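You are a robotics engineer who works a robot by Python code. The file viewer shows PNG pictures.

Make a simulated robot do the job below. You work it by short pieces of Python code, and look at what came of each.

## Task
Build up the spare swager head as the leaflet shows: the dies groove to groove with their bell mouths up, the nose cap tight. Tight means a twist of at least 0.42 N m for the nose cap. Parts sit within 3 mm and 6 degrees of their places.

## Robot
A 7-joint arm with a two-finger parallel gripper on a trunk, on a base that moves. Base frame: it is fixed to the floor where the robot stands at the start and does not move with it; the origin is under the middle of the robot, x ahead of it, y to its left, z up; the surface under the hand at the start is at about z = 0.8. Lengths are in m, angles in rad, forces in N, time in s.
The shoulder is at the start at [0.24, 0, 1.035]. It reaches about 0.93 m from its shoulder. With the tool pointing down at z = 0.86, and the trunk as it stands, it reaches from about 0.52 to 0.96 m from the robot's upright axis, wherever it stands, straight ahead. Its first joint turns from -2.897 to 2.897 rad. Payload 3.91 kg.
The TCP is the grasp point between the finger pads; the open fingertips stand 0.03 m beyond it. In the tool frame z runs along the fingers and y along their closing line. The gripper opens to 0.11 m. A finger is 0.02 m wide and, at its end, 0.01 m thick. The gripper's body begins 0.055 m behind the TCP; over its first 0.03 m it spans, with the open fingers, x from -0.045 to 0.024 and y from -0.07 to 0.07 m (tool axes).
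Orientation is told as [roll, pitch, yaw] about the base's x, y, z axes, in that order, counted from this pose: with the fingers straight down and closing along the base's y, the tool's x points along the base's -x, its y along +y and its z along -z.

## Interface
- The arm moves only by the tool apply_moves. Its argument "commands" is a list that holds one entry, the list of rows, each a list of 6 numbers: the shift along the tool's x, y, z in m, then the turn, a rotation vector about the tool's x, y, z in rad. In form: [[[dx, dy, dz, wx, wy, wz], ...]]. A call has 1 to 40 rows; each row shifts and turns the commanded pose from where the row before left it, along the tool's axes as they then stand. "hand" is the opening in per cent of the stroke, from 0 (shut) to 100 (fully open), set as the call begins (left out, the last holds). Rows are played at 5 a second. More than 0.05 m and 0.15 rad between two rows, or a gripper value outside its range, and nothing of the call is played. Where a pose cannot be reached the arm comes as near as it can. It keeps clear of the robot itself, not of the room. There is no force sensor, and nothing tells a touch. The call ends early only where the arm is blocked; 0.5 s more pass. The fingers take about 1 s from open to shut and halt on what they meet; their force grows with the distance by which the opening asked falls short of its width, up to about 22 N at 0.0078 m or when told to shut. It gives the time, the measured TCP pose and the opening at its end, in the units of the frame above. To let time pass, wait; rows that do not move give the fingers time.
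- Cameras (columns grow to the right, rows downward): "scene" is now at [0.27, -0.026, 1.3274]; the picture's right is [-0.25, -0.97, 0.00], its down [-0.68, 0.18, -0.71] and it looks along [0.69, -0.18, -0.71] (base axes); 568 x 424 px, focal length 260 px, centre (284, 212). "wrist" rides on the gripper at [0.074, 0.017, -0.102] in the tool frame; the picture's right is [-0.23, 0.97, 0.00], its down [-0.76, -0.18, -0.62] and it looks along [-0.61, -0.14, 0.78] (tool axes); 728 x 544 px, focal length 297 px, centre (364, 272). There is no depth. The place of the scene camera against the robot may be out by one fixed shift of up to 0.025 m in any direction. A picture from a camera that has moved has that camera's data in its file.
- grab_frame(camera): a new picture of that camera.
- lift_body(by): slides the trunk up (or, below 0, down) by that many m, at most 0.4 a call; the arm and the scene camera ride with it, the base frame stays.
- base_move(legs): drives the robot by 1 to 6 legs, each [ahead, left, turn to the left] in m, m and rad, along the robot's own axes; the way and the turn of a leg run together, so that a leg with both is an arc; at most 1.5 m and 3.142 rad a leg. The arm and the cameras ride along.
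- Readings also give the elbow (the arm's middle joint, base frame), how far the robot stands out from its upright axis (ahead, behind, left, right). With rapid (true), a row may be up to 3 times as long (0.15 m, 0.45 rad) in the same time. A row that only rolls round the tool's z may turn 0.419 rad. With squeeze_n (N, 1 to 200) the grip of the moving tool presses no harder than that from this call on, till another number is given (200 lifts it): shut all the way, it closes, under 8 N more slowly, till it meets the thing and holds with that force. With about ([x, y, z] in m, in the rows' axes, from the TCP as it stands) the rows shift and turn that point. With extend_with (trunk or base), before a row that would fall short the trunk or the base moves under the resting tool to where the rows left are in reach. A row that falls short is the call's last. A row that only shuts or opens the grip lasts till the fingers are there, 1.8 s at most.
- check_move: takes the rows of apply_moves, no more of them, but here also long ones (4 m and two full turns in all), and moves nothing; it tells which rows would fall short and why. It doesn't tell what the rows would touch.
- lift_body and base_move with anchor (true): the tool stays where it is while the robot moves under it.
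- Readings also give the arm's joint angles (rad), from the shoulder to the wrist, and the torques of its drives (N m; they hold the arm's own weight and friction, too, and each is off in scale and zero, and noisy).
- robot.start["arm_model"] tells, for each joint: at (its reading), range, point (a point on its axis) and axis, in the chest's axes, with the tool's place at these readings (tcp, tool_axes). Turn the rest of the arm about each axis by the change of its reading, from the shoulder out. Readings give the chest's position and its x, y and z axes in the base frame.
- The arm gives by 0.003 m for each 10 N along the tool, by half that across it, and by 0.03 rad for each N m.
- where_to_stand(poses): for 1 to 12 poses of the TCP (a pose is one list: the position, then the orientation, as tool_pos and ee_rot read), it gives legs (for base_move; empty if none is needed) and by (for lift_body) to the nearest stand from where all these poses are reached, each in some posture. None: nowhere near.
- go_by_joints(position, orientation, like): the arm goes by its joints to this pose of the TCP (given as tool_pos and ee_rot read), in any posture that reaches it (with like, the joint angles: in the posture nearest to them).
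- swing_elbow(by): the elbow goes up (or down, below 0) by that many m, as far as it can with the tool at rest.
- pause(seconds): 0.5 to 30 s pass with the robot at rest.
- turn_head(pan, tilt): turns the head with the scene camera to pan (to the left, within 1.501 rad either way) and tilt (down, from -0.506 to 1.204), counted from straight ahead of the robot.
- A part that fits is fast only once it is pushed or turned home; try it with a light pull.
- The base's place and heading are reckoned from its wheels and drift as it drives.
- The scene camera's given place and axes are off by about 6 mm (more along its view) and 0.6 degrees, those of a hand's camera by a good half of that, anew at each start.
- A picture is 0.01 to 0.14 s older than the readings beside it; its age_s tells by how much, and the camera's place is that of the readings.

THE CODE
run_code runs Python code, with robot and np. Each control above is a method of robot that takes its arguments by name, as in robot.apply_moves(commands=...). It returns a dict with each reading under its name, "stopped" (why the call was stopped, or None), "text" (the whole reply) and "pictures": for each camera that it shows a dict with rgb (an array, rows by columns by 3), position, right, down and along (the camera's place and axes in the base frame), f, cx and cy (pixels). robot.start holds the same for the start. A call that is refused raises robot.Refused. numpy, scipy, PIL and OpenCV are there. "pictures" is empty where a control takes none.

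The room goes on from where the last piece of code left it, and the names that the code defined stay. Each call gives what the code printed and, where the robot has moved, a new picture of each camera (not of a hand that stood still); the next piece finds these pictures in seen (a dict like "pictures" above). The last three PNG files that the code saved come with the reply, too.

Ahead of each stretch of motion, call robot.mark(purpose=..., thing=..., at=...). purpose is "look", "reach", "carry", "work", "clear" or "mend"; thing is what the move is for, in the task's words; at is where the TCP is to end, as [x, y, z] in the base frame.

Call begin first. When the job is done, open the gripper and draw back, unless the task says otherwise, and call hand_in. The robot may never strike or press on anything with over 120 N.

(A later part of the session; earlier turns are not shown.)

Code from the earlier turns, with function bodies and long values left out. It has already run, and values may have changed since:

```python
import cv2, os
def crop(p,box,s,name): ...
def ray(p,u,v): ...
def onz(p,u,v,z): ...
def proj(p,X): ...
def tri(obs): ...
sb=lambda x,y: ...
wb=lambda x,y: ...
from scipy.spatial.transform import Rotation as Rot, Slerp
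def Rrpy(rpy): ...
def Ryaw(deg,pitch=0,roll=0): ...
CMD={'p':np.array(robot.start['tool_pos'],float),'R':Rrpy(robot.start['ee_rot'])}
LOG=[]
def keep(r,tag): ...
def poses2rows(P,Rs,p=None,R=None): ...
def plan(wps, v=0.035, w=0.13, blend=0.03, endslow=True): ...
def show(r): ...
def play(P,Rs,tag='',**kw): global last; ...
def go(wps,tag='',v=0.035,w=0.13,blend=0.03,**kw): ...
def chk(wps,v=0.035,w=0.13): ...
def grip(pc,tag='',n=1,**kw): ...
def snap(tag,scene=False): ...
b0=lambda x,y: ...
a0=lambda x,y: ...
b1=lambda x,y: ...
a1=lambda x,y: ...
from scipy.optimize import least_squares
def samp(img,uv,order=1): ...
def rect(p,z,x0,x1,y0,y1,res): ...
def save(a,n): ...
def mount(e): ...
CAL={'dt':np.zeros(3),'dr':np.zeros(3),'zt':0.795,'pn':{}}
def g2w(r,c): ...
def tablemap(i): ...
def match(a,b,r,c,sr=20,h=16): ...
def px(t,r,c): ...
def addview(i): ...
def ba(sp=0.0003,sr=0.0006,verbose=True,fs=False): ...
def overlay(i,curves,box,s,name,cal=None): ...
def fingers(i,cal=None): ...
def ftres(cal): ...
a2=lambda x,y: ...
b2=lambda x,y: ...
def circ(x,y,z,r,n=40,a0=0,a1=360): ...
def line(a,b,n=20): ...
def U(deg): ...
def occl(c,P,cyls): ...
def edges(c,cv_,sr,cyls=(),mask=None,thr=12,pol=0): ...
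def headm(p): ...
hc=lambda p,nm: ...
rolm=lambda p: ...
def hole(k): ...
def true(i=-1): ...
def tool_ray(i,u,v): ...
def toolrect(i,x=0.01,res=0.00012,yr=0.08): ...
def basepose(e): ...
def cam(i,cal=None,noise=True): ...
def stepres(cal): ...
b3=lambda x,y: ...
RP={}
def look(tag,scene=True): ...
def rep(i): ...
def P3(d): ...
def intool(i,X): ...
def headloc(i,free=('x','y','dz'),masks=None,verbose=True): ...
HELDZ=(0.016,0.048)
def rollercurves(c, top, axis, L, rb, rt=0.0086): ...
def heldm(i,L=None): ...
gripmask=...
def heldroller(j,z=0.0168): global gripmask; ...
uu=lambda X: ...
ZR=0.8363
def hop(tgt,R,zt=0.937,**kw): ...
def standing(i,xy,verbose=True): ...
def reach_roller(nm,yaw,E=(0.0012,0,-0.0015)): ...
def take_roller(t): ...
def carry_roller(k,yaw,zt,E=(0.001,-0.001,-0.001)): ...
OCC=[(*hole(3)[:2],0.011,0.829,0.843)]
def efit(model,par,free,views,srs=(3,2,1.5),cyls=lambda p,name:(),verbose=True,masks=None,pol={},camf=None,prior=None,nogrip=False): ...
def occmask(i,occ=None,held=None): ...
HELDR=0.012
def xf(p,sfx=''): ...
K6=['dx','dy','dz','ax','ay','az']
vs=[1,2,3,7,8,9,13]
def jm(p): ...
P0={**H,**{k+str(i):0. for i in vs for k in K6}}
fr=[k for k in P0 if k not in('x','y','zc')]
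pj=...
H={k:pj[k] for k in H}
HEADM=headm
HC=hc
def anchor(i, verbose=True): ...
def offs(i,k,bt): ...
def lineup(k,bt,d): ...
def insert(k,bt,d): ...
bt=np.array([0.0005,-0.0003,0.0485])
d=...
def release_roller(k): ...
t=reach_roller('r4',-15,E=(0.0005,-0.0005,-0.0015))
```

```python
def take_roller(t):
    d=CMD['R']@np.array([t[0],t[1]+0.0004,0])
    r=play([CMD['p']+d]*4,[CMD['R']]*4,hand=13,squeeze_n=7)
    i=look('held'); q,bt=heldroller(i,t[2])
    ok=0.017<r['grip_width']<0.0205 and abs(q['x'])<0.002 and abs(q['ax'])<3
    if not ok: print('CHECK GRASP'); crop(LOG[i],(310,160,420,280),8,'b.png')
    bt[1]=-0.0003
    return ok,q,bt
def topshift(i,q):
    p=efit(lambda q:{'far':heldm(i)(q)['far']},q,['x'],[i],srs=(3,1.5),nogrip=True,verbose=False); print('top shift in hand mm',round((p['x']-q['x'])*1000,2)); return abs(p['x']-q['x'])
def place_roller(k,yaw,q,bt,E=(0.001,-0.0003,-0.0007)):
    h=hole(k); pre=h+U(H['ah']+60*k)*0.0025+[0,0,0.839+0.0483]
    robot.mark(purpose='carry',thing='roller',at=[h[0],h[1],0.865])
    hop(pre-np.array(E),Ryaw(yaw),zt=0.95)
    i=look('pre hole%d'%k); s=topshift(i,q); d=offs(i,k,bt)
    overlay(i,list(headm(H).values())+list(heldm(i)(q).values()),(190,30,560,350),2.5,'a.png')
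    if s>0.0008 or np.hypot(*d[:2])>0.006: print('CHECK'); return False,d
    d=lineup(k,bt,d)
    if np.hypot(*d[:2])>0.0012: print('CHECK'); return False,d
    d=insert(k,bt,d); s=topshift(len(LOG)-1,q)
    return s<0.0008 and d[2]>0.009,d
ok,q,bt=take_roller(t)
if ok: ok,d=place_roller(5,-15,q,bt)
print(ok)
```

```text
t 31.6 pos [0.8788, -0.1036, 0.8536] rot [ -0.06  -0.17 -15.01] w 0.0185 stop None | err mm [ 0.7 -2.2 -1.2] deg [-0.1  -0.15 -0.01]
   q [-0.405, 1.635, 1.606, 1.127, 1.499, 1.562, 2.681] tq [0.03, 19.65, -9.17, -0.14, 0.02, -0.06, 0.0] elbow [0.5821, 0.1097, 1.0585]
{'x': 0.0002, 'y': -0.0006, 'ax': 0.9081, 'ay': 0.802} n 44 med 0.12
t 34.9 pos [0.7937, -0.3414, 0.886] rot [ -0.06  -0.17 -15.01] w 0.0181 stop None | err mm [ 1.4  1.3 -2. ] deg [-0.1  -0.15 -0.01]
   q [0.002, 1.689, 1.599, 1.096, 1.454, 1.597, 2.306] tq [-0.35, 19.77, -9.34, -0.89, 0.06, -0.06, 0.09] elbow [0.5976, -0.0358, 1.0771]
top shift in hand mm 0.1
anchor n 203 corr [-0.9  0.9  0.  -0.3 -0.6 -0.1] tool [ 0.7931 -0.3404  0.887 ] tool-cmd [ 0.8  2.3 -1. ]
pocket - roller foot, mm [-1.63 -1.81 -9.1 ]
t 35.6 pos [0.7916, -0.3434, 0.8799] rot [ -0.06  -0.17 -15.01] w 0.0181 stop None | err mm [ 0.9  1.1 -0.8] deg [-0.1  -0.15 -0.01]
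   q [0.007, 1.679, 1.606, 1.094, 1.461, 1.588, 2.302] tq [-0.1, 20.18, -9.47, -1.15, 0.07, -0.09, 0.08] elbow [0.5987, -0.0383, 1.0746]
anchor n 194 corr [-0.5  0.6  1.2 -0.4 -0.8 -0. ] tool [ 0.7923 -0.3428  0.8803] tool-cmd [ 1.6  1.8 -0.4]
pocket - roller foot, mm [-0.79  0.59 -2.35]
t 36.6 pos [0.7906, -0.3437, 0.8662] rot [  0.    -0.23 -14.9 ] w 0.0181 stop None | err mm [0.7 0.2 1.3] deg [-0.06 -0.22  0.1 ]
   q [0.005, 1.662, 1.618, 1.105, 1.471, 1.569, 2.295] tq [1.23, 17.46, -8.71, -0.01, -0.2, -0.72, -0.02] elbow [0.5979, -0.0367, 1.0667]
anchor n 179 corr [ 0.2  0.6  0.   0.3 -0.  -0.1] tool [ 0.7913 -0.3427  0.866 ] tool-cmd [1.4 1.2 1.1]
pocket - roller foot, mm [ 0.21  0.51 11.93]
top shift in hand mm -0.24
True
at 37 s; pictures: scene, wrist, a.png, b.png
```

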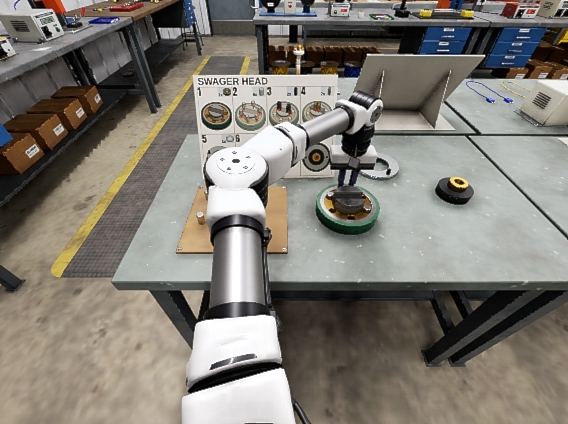

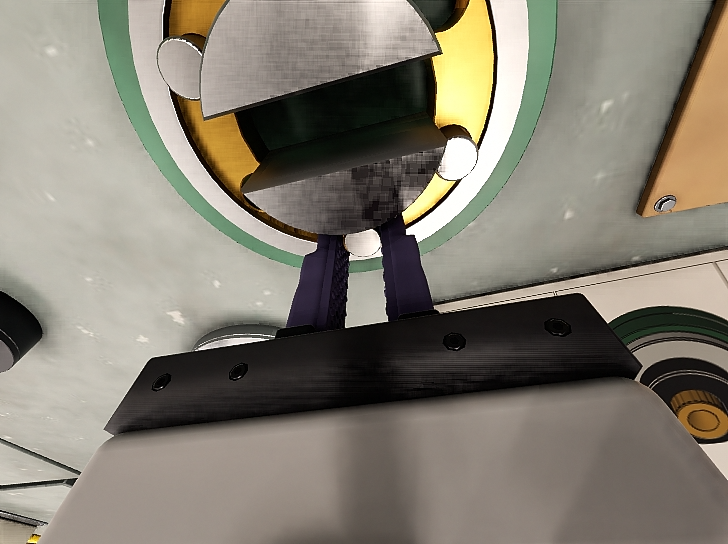

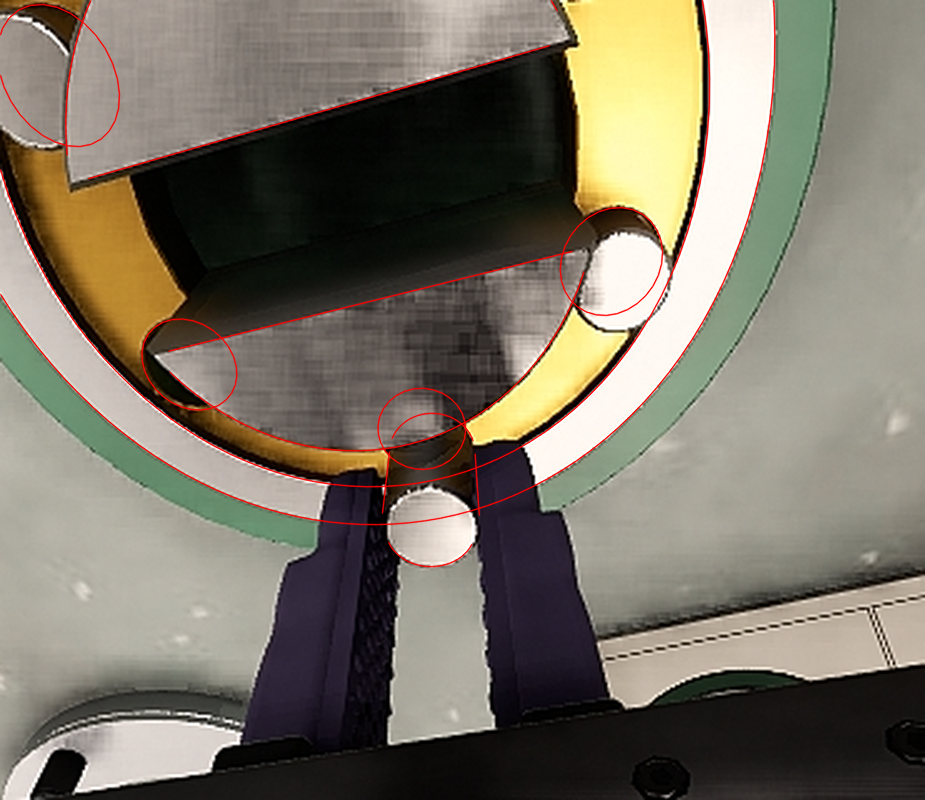

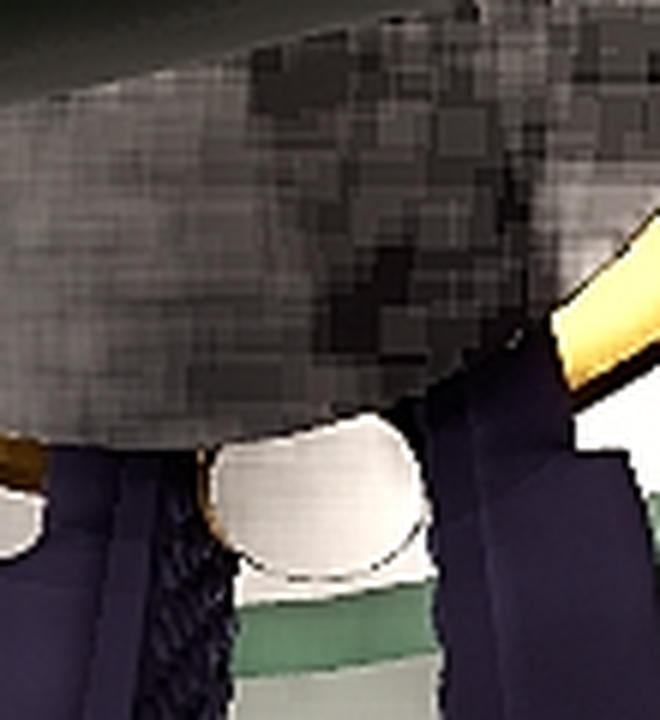

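```python
release_roller(5)
RP['r3'].update(x=0.7136,y=0.0262)
t=reach_roller('r3',-15,E=(0.001,-0.0005,-0.0015))
```

```text
t 37.4 pos [0.7908, -0.3438, 0.8662] rot [ -0.06  -0.4  -14.78] w 0.0326 stop None | err mm [0.9 0.1 1.3] deg [-0.16 -0.37  0.22]
   q [0.005, 1.663, 1.618, 1.107, 1.473, 1.567, 2.292] tq [1.71, 17.46, -8.6, 0.21, -0.36, -0.6, 0.03] elbow [0.5979, -0.0367, 1.0667]
t 41.5 pos [0.7151, 0.0258, 0.8528] rot [ -0.06   0.   -15.07] w 0.0331 stop None | err mm [ 2.5 -0.9 -2. ] deg [-0.06  0.01 -0.07]
   q [-1.005, 1.632, 1.559, 1.899, 1.51, 1.562, 2.508] tq [0.07, 14.38, -10.81, -0.79, 0.04, 0.02, 0.02] elbow [0.463, 0.2835, 1.0615]
{'x': 0.7149, 'y': 0.0251} n 56 med 0.27
roller in tool [ 0.0003 -0.001   0.017 ]
at 41 s; pictures: scene, wrist, c.png, a.png
```

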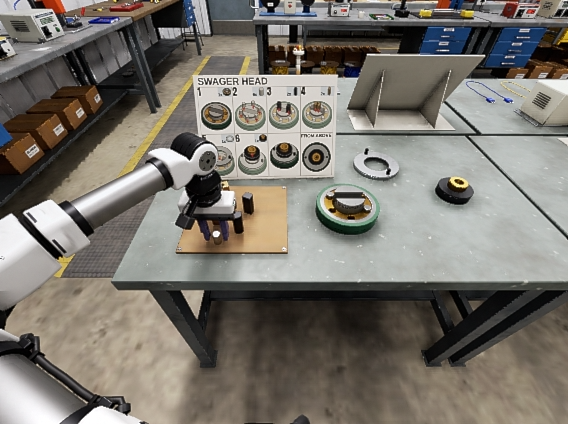

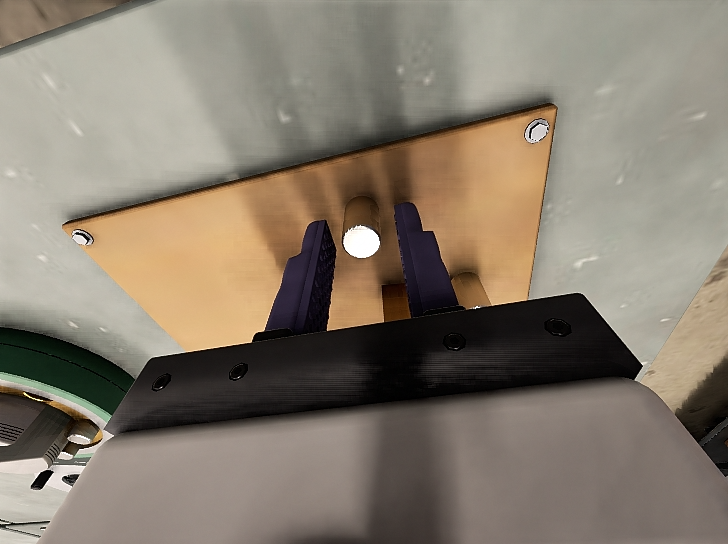

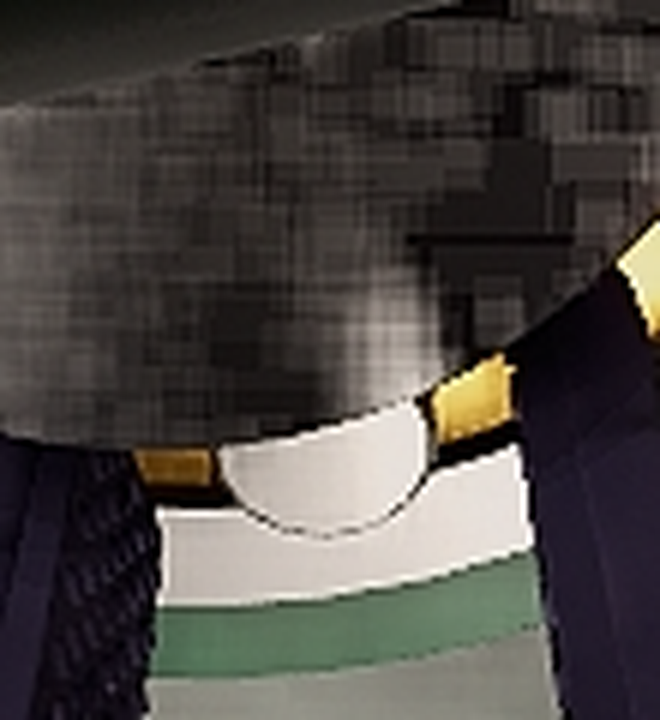

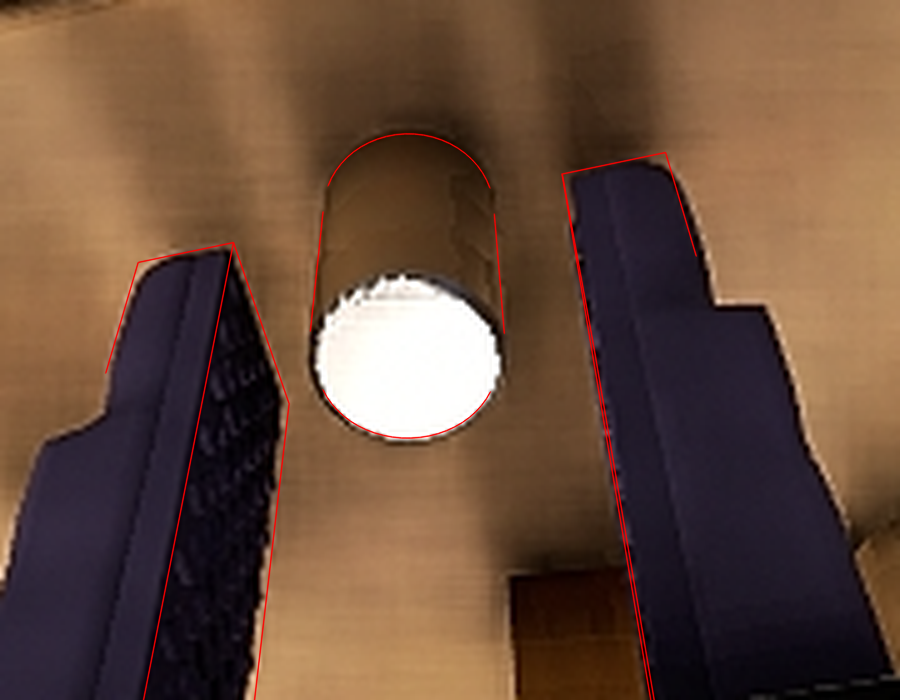

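```python
def insert(k,bt,d):
    go([(CMD['p']+[d[0],d[1],-0.0005],CMD['R']),(CMD['p']+[d[0],d[1],d[2]-(bt[2]-0.0372)],CMD['R'])],v=0.008)
    i=look('in hole%d'%k); d=offs(i,k,bt); crop(LOG[i],(310,160,420,280),6,'b.png'); return d
ok,q,bt=take_roller(t)
if ok: ok,d=place_roller(2,-15,q,bt)
print(ok)
```

```text
t 43.6 pos [0.7151, 0.0256, 0.8528] rot [ -0.06   0.   -15.07] w 0.0184 stop None | err mm [ 2.9 -0.6 -2. ] deg [-0.06  0.01 -0.07]
   q [-1.005, 1.632, 1.559, 1.899, 1.51, 1.562, 2.508] tq [0.1, 14.34, -10.52, -0.52, 0.03, 0.01, 0.03] elbow [0.4604, 0.2839, 1.0553]
{'x': 0.0, 'y': -0.0006, 'ax': 1.7453, 'ay': 0.3258} n 45 med 0.11
t 47.4 pos [0.6841, -0.3163, 0.8886] rot [  0.06   0.   -15.07] w 0.0184 stop None | err mm [-0.7 -1.6  0.6] deg [ 0.06 -0.01 -0.07]
   q [-0.195, 1.737, 1.587, 1.618, 1.405, 1.55, 1.986] tq [-0.11, 16.45, -11.09, -1.14, 0.01, -0.08, -0.02] elbow [0.595, 0.0352, 1.096]
top shift in hand mm 0.03
anchor n 128 corr [-0.   0.5 -0.2  0.3 -0.3  0.1] tool [ 0.6845 -0.3153  0.8875] tool-cmd [-0.4 -0.7 -0.5]
pocket - roller foot, mm [  4.8   -0.3  -10.22]
t 48.4 pos [0.6899, -0.3156, 0.878] rot [ -0.06   0.   -15.07] w 0.0184 stop None | err mm [ 0.3 -0.6 -1.6] deg [-0.06  0.01 -0.07]
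   q [-0.192, 1.724, 1.6, 1.6, 1.417, 1.538, 1.998] tq [-0.28, 16.17, -10.97, -1.34, 0.21, -0.15, 0.0] elbow [0.5965, 0.0336, 1.0901]
anchor n 139 corr [-0.4  0.8  0.3  0.6 -0.4 -0.1] tool [ 0.6898 -0.3153  0.8785] tool-cmd [ 0.2 -0.4 -1.1]
pocket - roller foot, mm [-0.54 -0.23 -1.18]
t 49.5 pos [0.6897, -0.3165, 0.867] rot [ -0.17   0.   -15.07] w 0.0184 stop None | err mm [ 0.6 -1.3 -0.1] deg [-0.17  0.04 -0.07]
   q [-0.194, 1.709, 1.614, 1.607, 1.433, 1.522, 1.997] tq [-1.34, 16.32, -9.94, -1.85, 0.39, 0.32, 0.01] elbow [0.5967, 0.0321, 1.0834]
anchor n 128 corr [-0.1  0.8 -0.   0.5 -0.5  0.2] tool [ 0.6898 -0.3152  0.8668] tool-cmd [ 0.8  0.  -0.2]
pocket - roller foot, mm [-0.58 -0.3  10.5 ]
top shift in hand mm 0.17
True
at 49 s; pictures: scene, wrist, a.png, b.png
```

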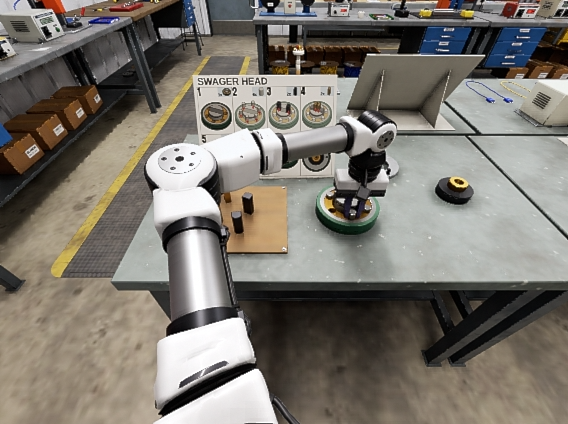

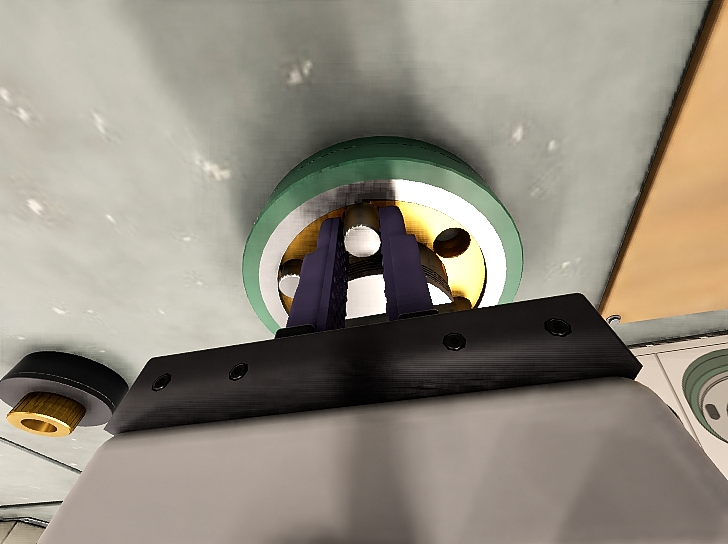

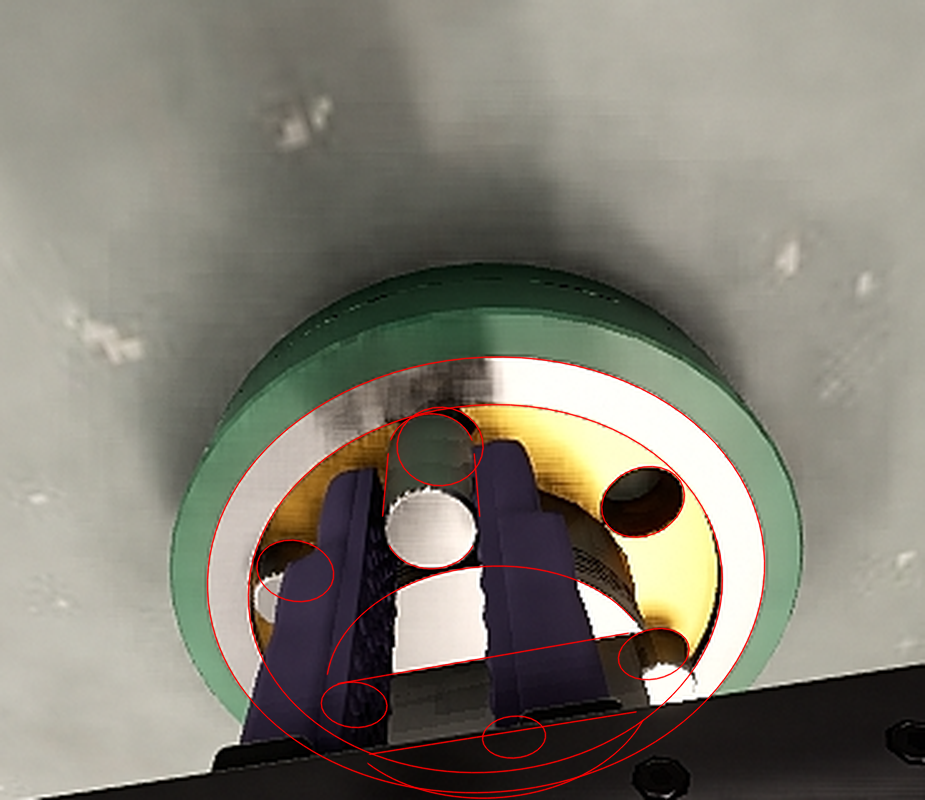

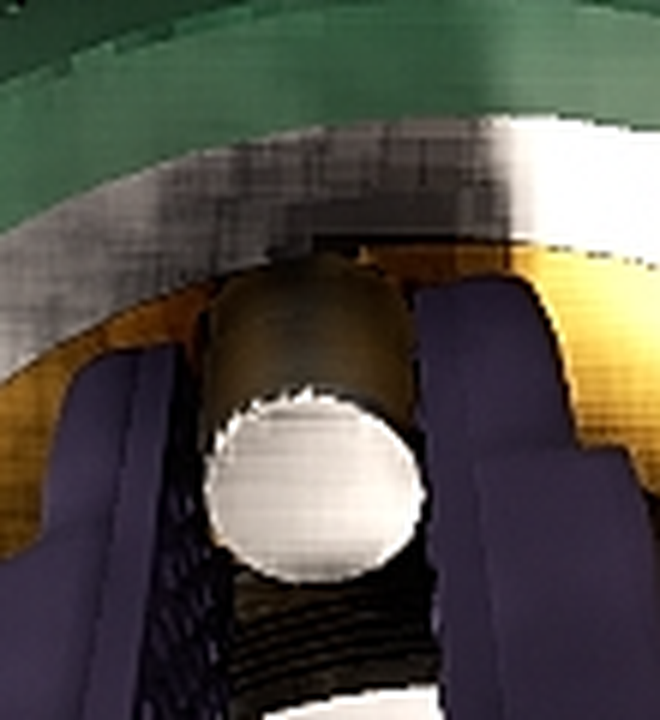

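```python
release_roller(2)
X=onz(cam(1),*b1(1058,270),ZR); RP['r5']=efit(rolm,{'x':X[0],'y':X[1],'z':ZR,'r':0.0087},['x','y'],[1])
X=onz(cam(1),*b1(936,732),ZR); RP['r6']=efit(rolm,{'x':X[0],'y':X[1],'z':ZR,'r':0.0087},['x','y'],[1,2,3])
print(chk([(CMD['p']+[0,0,0.07],CMD['R']),((RP['r5']['x'],RP['r5']['y'],0.937),Ryaw(105)),((RP['r5']['x'],RP['r5']['y'],0.853),Ryaw(105))]))
save(np.hstack([rect(cam(j),0.865,0.70,0.91,-0.11,0.09,0.0003) for j in(1,2)]),'a.png')
```

```text
t 50.3 pos [0.69, -0.3153, 0.8674] rot [ -0.17   0.   -15.07] w 0.0335 stop None | err mm [ 0.9 -0.1  0.3] deg [-0.17  0.04 -0.07]
   q [-0.195, 1.709, 1.614, 1.607, 1.435, 1.522, 1.997] tq [0.34, 16.56, -10.48, -1.41, -0.01, 0.04, 0.0] elbow [0.5975, 0.0364, 1.084]
{'x': 0.7913, 'y': 0.0625} n 39 med 0.27
{'x': 0.8815, 'y': 0.0386} n 109 med 0.3
every row is in reach
at 50 s; pictures: scene, wrist, c.png, a.png
```

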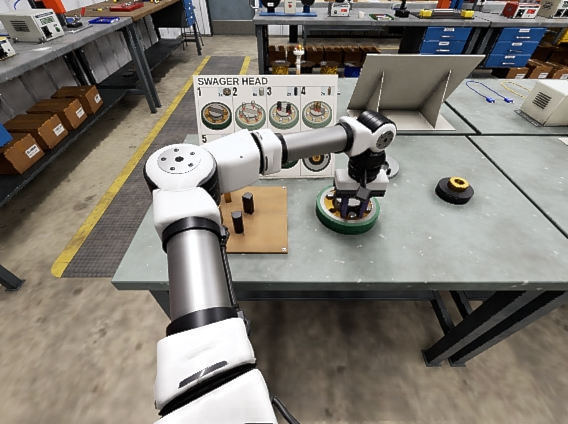

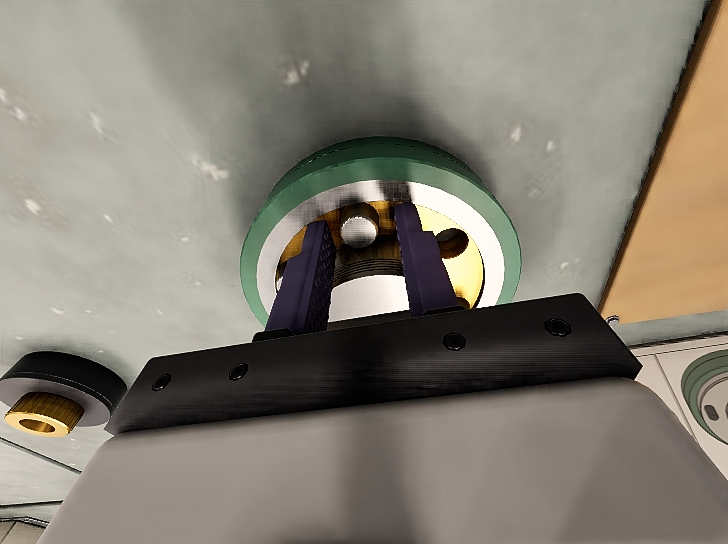

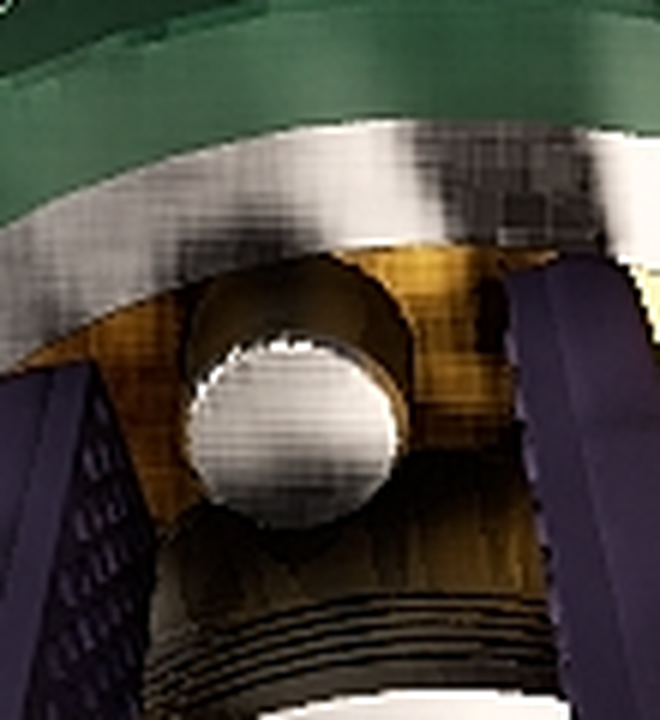

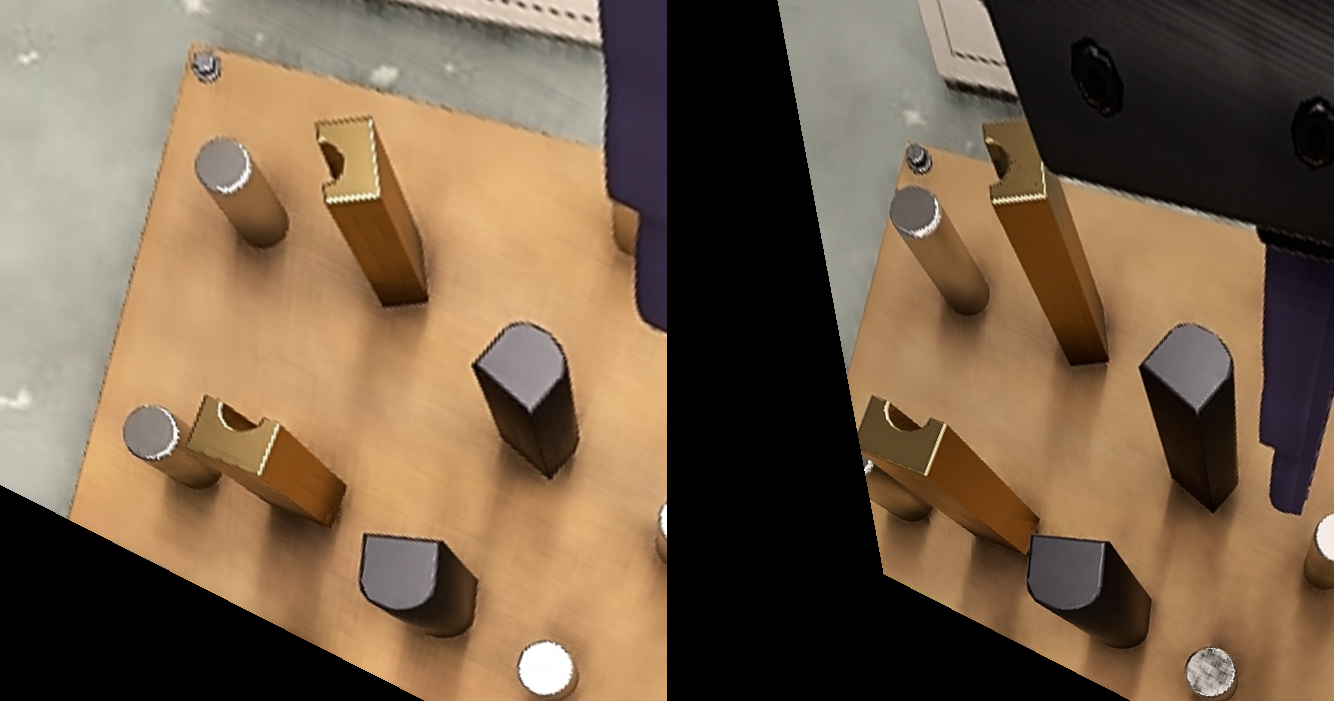

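```python
t=reach_roller('r5',105,E=(0.001,-0.0007,-0.0015))
```

```text
t 55.3 pos [0.7939, 0.064, 0.8523] rot [  0.06  -0.11 104.91] w 0.0335 stop None | err mm [ 3.6  0.8 -2.5] deg [ 0.1   0.08 -0.09]
   q [-0.892, 1.775, 1.721, 1.58, 1.368, 1.424, 0.653] tq [-0.17, 16.72, -10.55, -1.5, 0.1, -0.11, 0.01] elbow [0.4876, 0.2529, 1.1054]
{'x': 0.79, 'y': 0.0635} n 58 med 0.12
roller in tool [-0.0003  0.0033  0.0157]
at 55 s; pictures: scene, wrist, a.png
```

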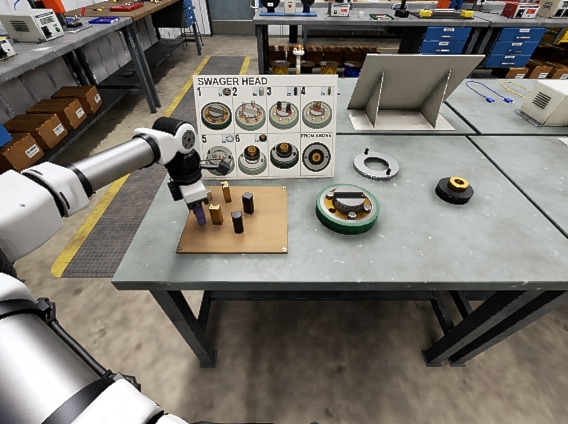

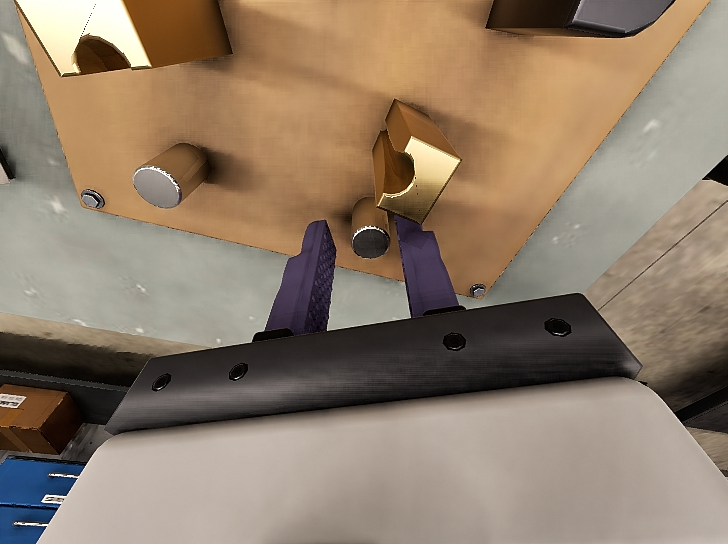

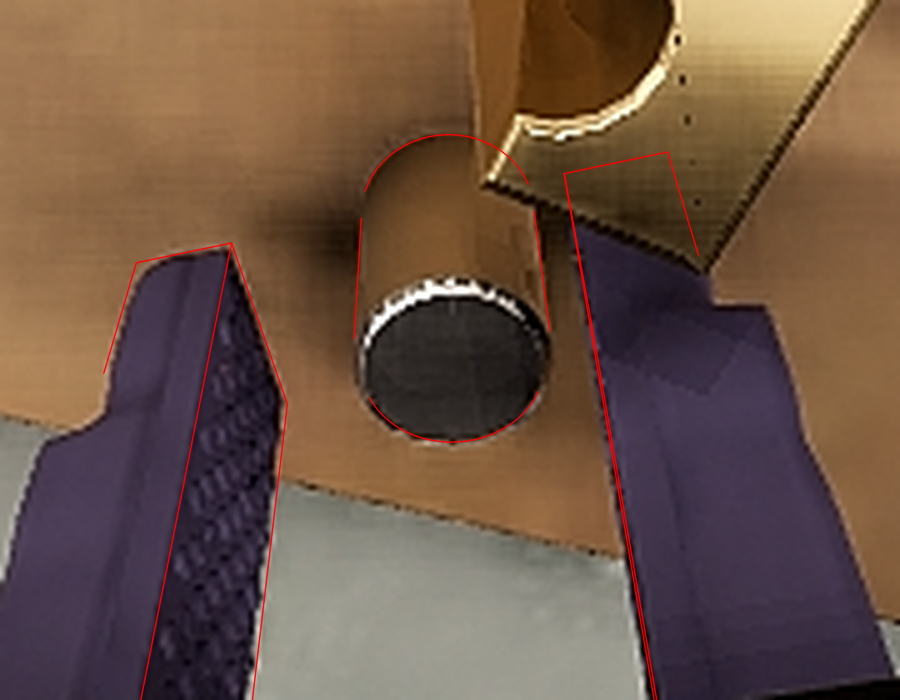

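```python
i_r5=len(LOG)-1
X=onz(cam(i_r5),157,187,ZR); X6,_=standing(i_r5,X[:2]); 
ok,q,bt=take_roller(t)
if ok: ok,d=place_roller(1,105,q,bt,E=(0.0005,-0.0005,-0.0007))
print(ok)
```

```text
{'x': 0.8799, 'y': 0.0394} n 57 med 0.26
t 56.5 pos [0.7896, 0.0634, 0.8518] rot [ -0.06  -0.11 104.91] w 0.0212 stop None | err mm [ 3.   0.9 -3. ] deg [ 0.13 -0.03 -0.09]
   q [-0.899, 1.777, 1.719, 1.593, 1.368, 1.422, 0.646] tq [-0.02, 16.39, -10.25, -1.57, 0.06, -0.11, 0.02] elbow [0.486, 0.256, 1.1043]
{'x': -0.0007, 'y': -0.0003, 'ax': 1.3081, 'ay': 0.414} n 35 med 0.12
CHECK GRASP
False
at 57 s; pictures: scene, wrist, b.png
```

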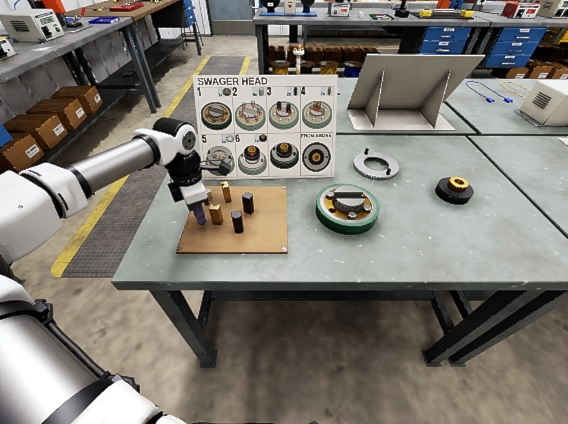

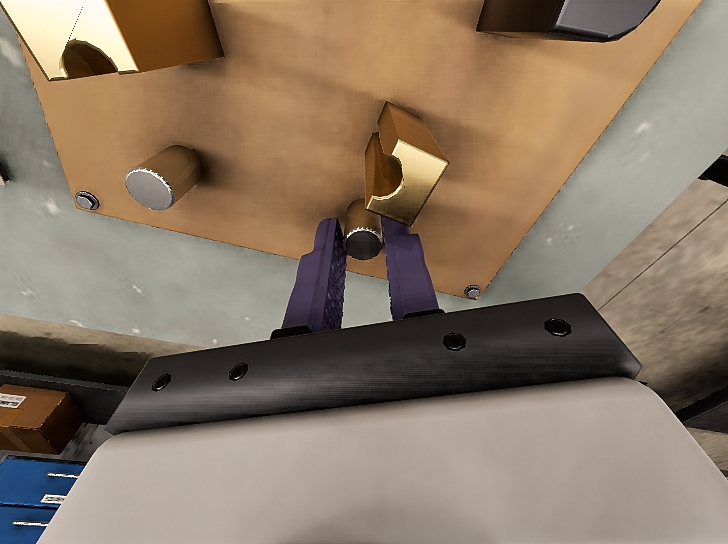

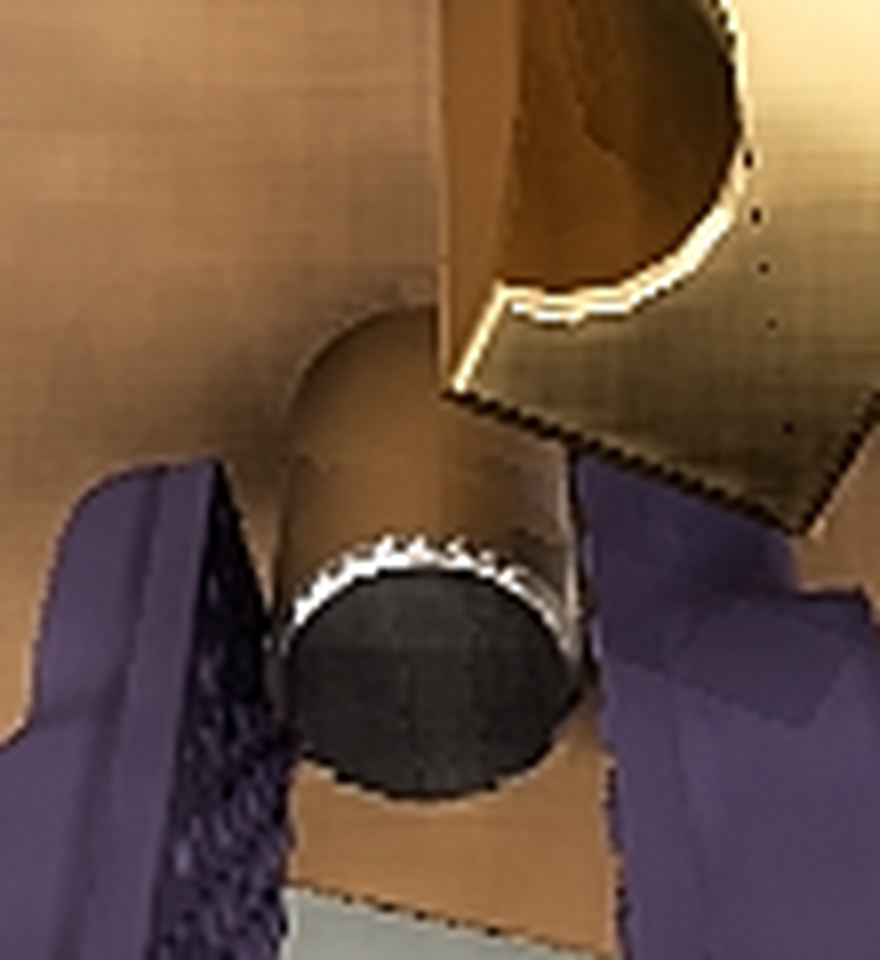

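```python
r=grip(12,squeeze_n=7)
i=look('held'); q,bt=heldroller(i,t[2]); bt[1]=-0.0003; print(bt)
crop(LOG[i],(310,160,420,280),8,'b.png')
```

```text
t 56.9 pos [0.7896, 0.0633, 0.8518] rot [ -0.06  -0.11 104.91] w 0.0182 stop None | err mm [ 3.   0.8 -3. ] deg [ 0.13 -0.03 -0.09]
   q [-0.899, 1.777, 1.719, 1.593, 1.368, 1.422, 0.646] tq [-0.15, 16.55, -10.47, -1.64, 0.02, -0.03, 0.07] elbow [0.486, 0.256, 1.1043]
{'x': -0.0006, 'y': -0.0008, 'ax': 0.9791, 'ay': 1.5718} n 36 med 0.12
[-0.0001 -0.0003  0.0472]
at 57 s; pictures: scene, wrist, b.png
```

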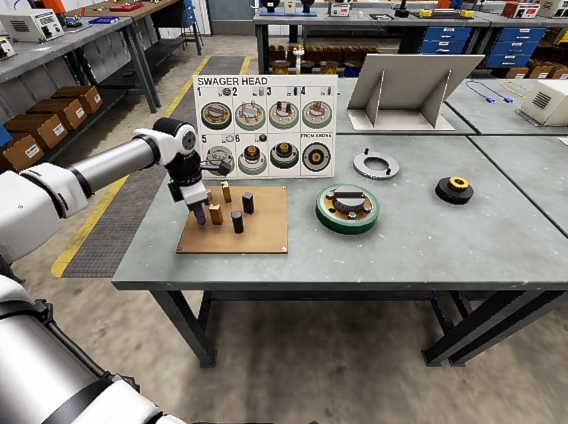

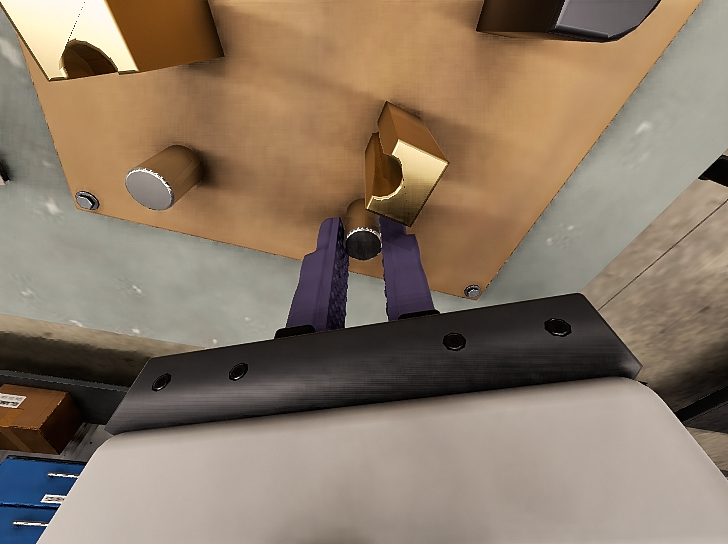

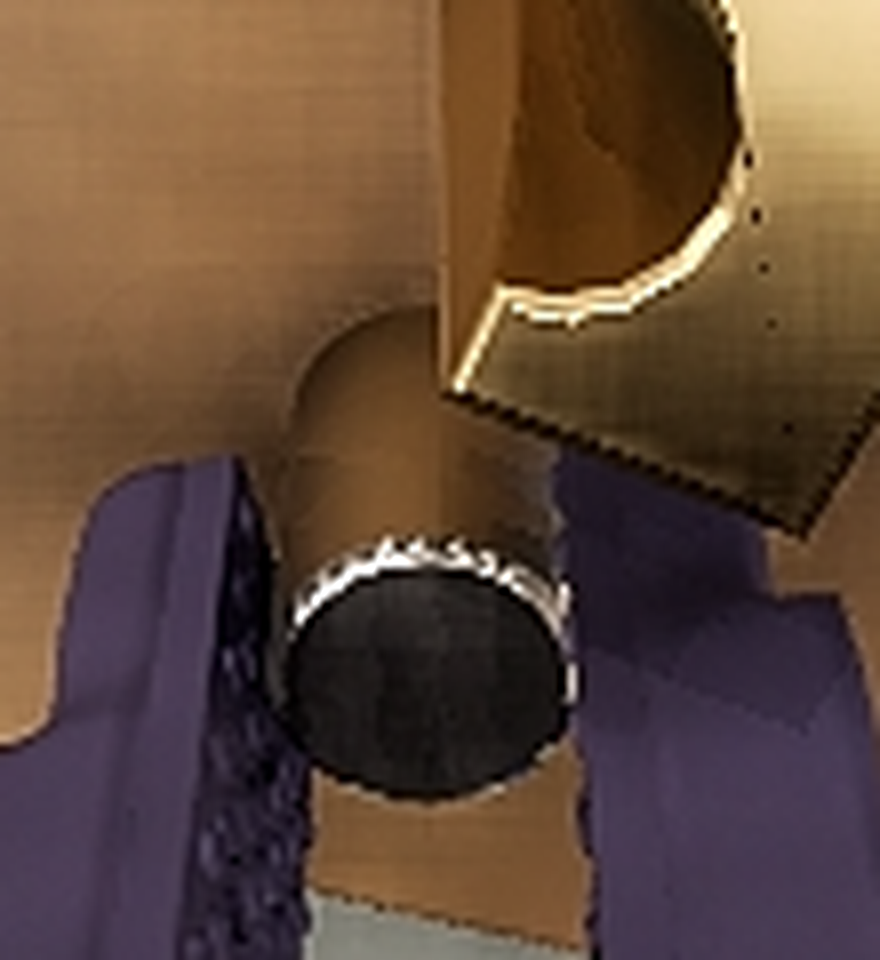

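```python
ok,d=place_roller(1,105,q,bt,E=(0.0005,-0.0005,-0.0007))
print(ok)
```

```text
t 60.8 pos [0.7252, -0.2755, 0.8867] rot [  0.     0.17 104.91] w 0.0182 stop None | err mm [ 0.9 -0.6 -1.3] deg [-0.17 -0.04 -0.09]
   q [-0.265, 1.82, 1.682, 1.566, 1.318, 1.461, 0.038] tq [-0.26, 16.21, -10.36, -1.84, 0.14, -0.15, -0.02] elbow [0.5862, 0.0557, 1.1226]
top shift in hand mm -0.06
anchor n 188 corr [ 1.6 -1.4 -1.   1.4  1.5  0.2] tool [ 0.7265 -0.2771  0.8855] tool-cmd [ 2.2 -2.2 -2.5]
pocket - roller foot, mm [-1.26 -0.78 -9.51]
t 61.5 pos [0.7241, -0.2747, 0.8787] rot [  0.     0.17 104.91] w 0.0182 stop None | err mm [ 1.   1.  -1.6] deg [-0.17 -0.04 -0.09]
   q [-0.265, 1.812, 1.691, 1.571, 1.328, 1.45, 0.035] tq [0.34, 16.49, -10.58, -2.16, 0.07, -0.04, 0.09] elbow [0.5873, 0.0587, 1.1186]
anchor n 186 corr [ 1.3 -2.   0.4  1.2  0.6  0.1] tool [ 0.7257 -0.2768  0.8789] tool-cmd [ 2.6 -1.1 -1.4]
pocket - roller foot, mm [-0.47 -1.08 -2.93]
t 62.6 pos [0.7236, -0.2771, 0.8666] rot [  0.11   0.17 104.91] w 0.0182 stop None | err mm [ 1.  -0.3 -0.7] deg [-0.2   0.07 -0.09]
   q [-0.262, 1.796, 1.707, 1.573, 1.342, 1.435, 0.031] tq [-0.15, 16.9, -10.38, -2.06, 0.16, -0.01, -0.01] elbow [0.5901, 0.0546, 1.1108]
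anchor n 169 corr [ 1.4 -1.   0.5  1.  -0.1 -0.2] tool [ 0.7258 -0.2779  0.8671] tool-cmd [ 3.2 -1.1 -0.3]
pocket - roller foot, mm [-0.61  0.08  8.94]
top shift in hand mm -0.08
False
at 63 s; pictures: scene, wrist, a.png, b.png
```

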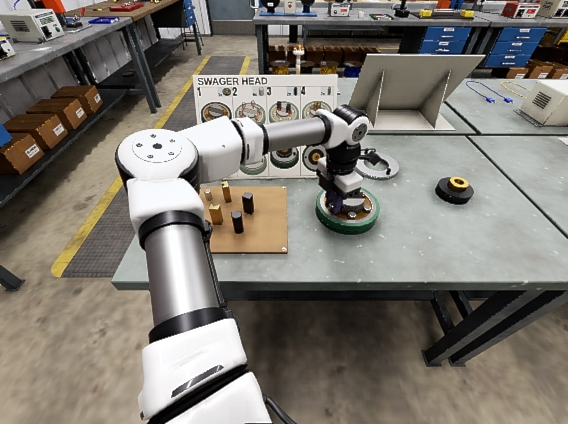

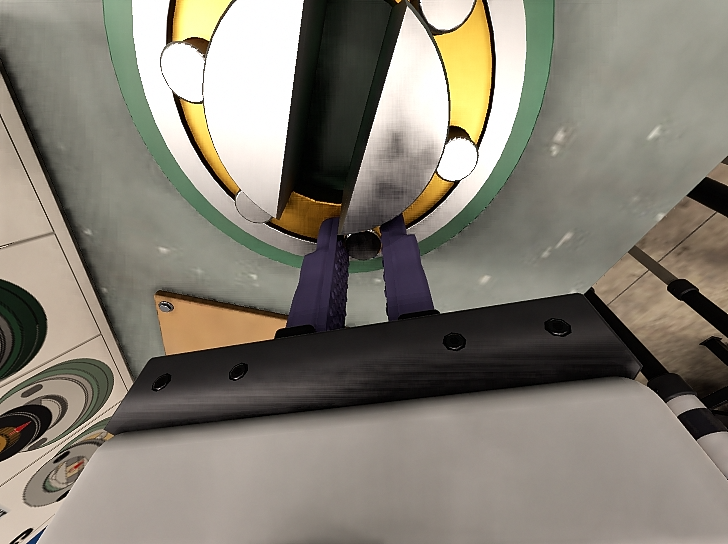

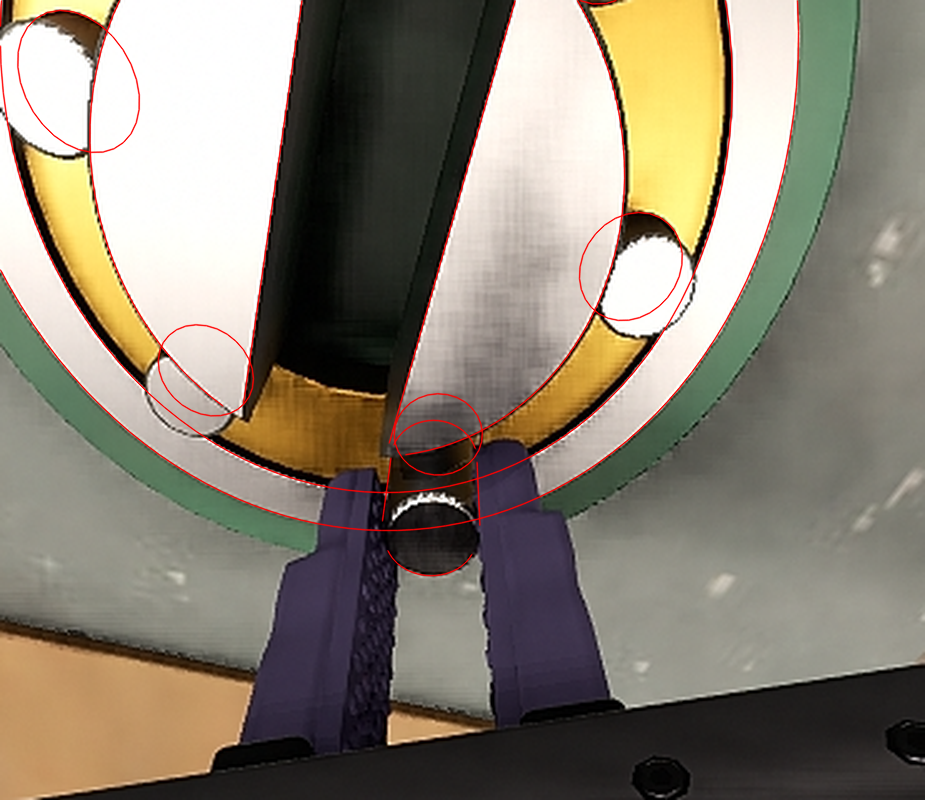

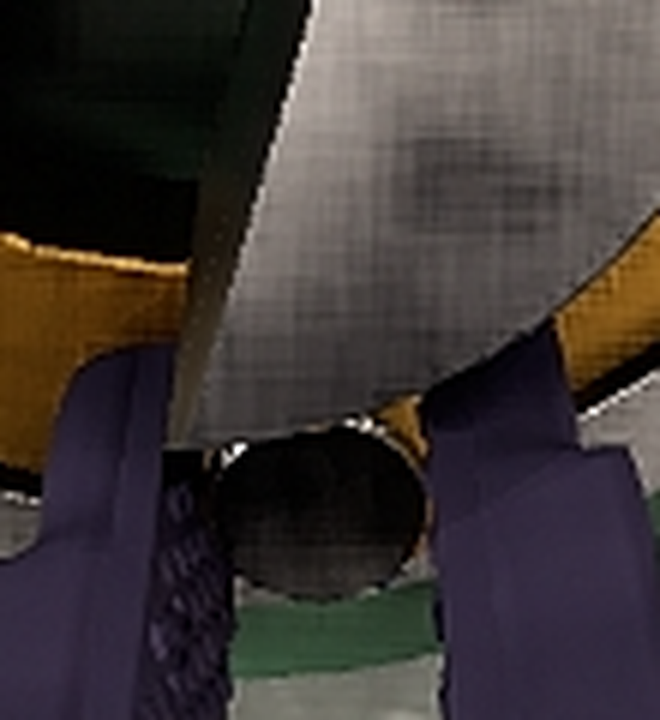

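```python
release_roller(1)
RP['r6'].update(x=0.8802,y=0.0392)
t=reach_roller('r6',105,E=(0.0022,0.0,-0.002))
```

```text
t 63.4 pos [0.7237, -0.277, 0.8666] rot [  0.11   0.17 104.91] w 0.0334 stop None | err mm [ 1.1 -0.2 -0.7] deg [-0.2   0.07 -0.09]
   q [-0.262, 1.796, 1.707, 1.573, 1.342, 1.435, 0.031] tq [0.03, 17.09, -10.33, -1.81, 0.03, -0.05, 0.07] elbow [0.5901, 0.0546, 1.1108]
t 67.3 pos [0.8795, 0.0382, 0.855] rot [  0.     0.17 104.91] w 0.0334 stop None | err mm [ 1.5 -1.  -0.3] deg [-0.17 -0.04 -0.09]
   q [-0.637, 1.703, 1.705, 1.161, 1.391, 1.501, 0.803] tq [-0.12, 19.43, -9.3, -1.15, 0.01, -0.05, -0.01] elbow [0.5473, 0.1852, 1.0794]
{'x': 0.88, 'y': 0.0388} n 63 med 0.13
roller in tool [-0.0001 -0.0005  0.0185]
at 67 s; pictures: scene, wrist, c.png, a.png
```

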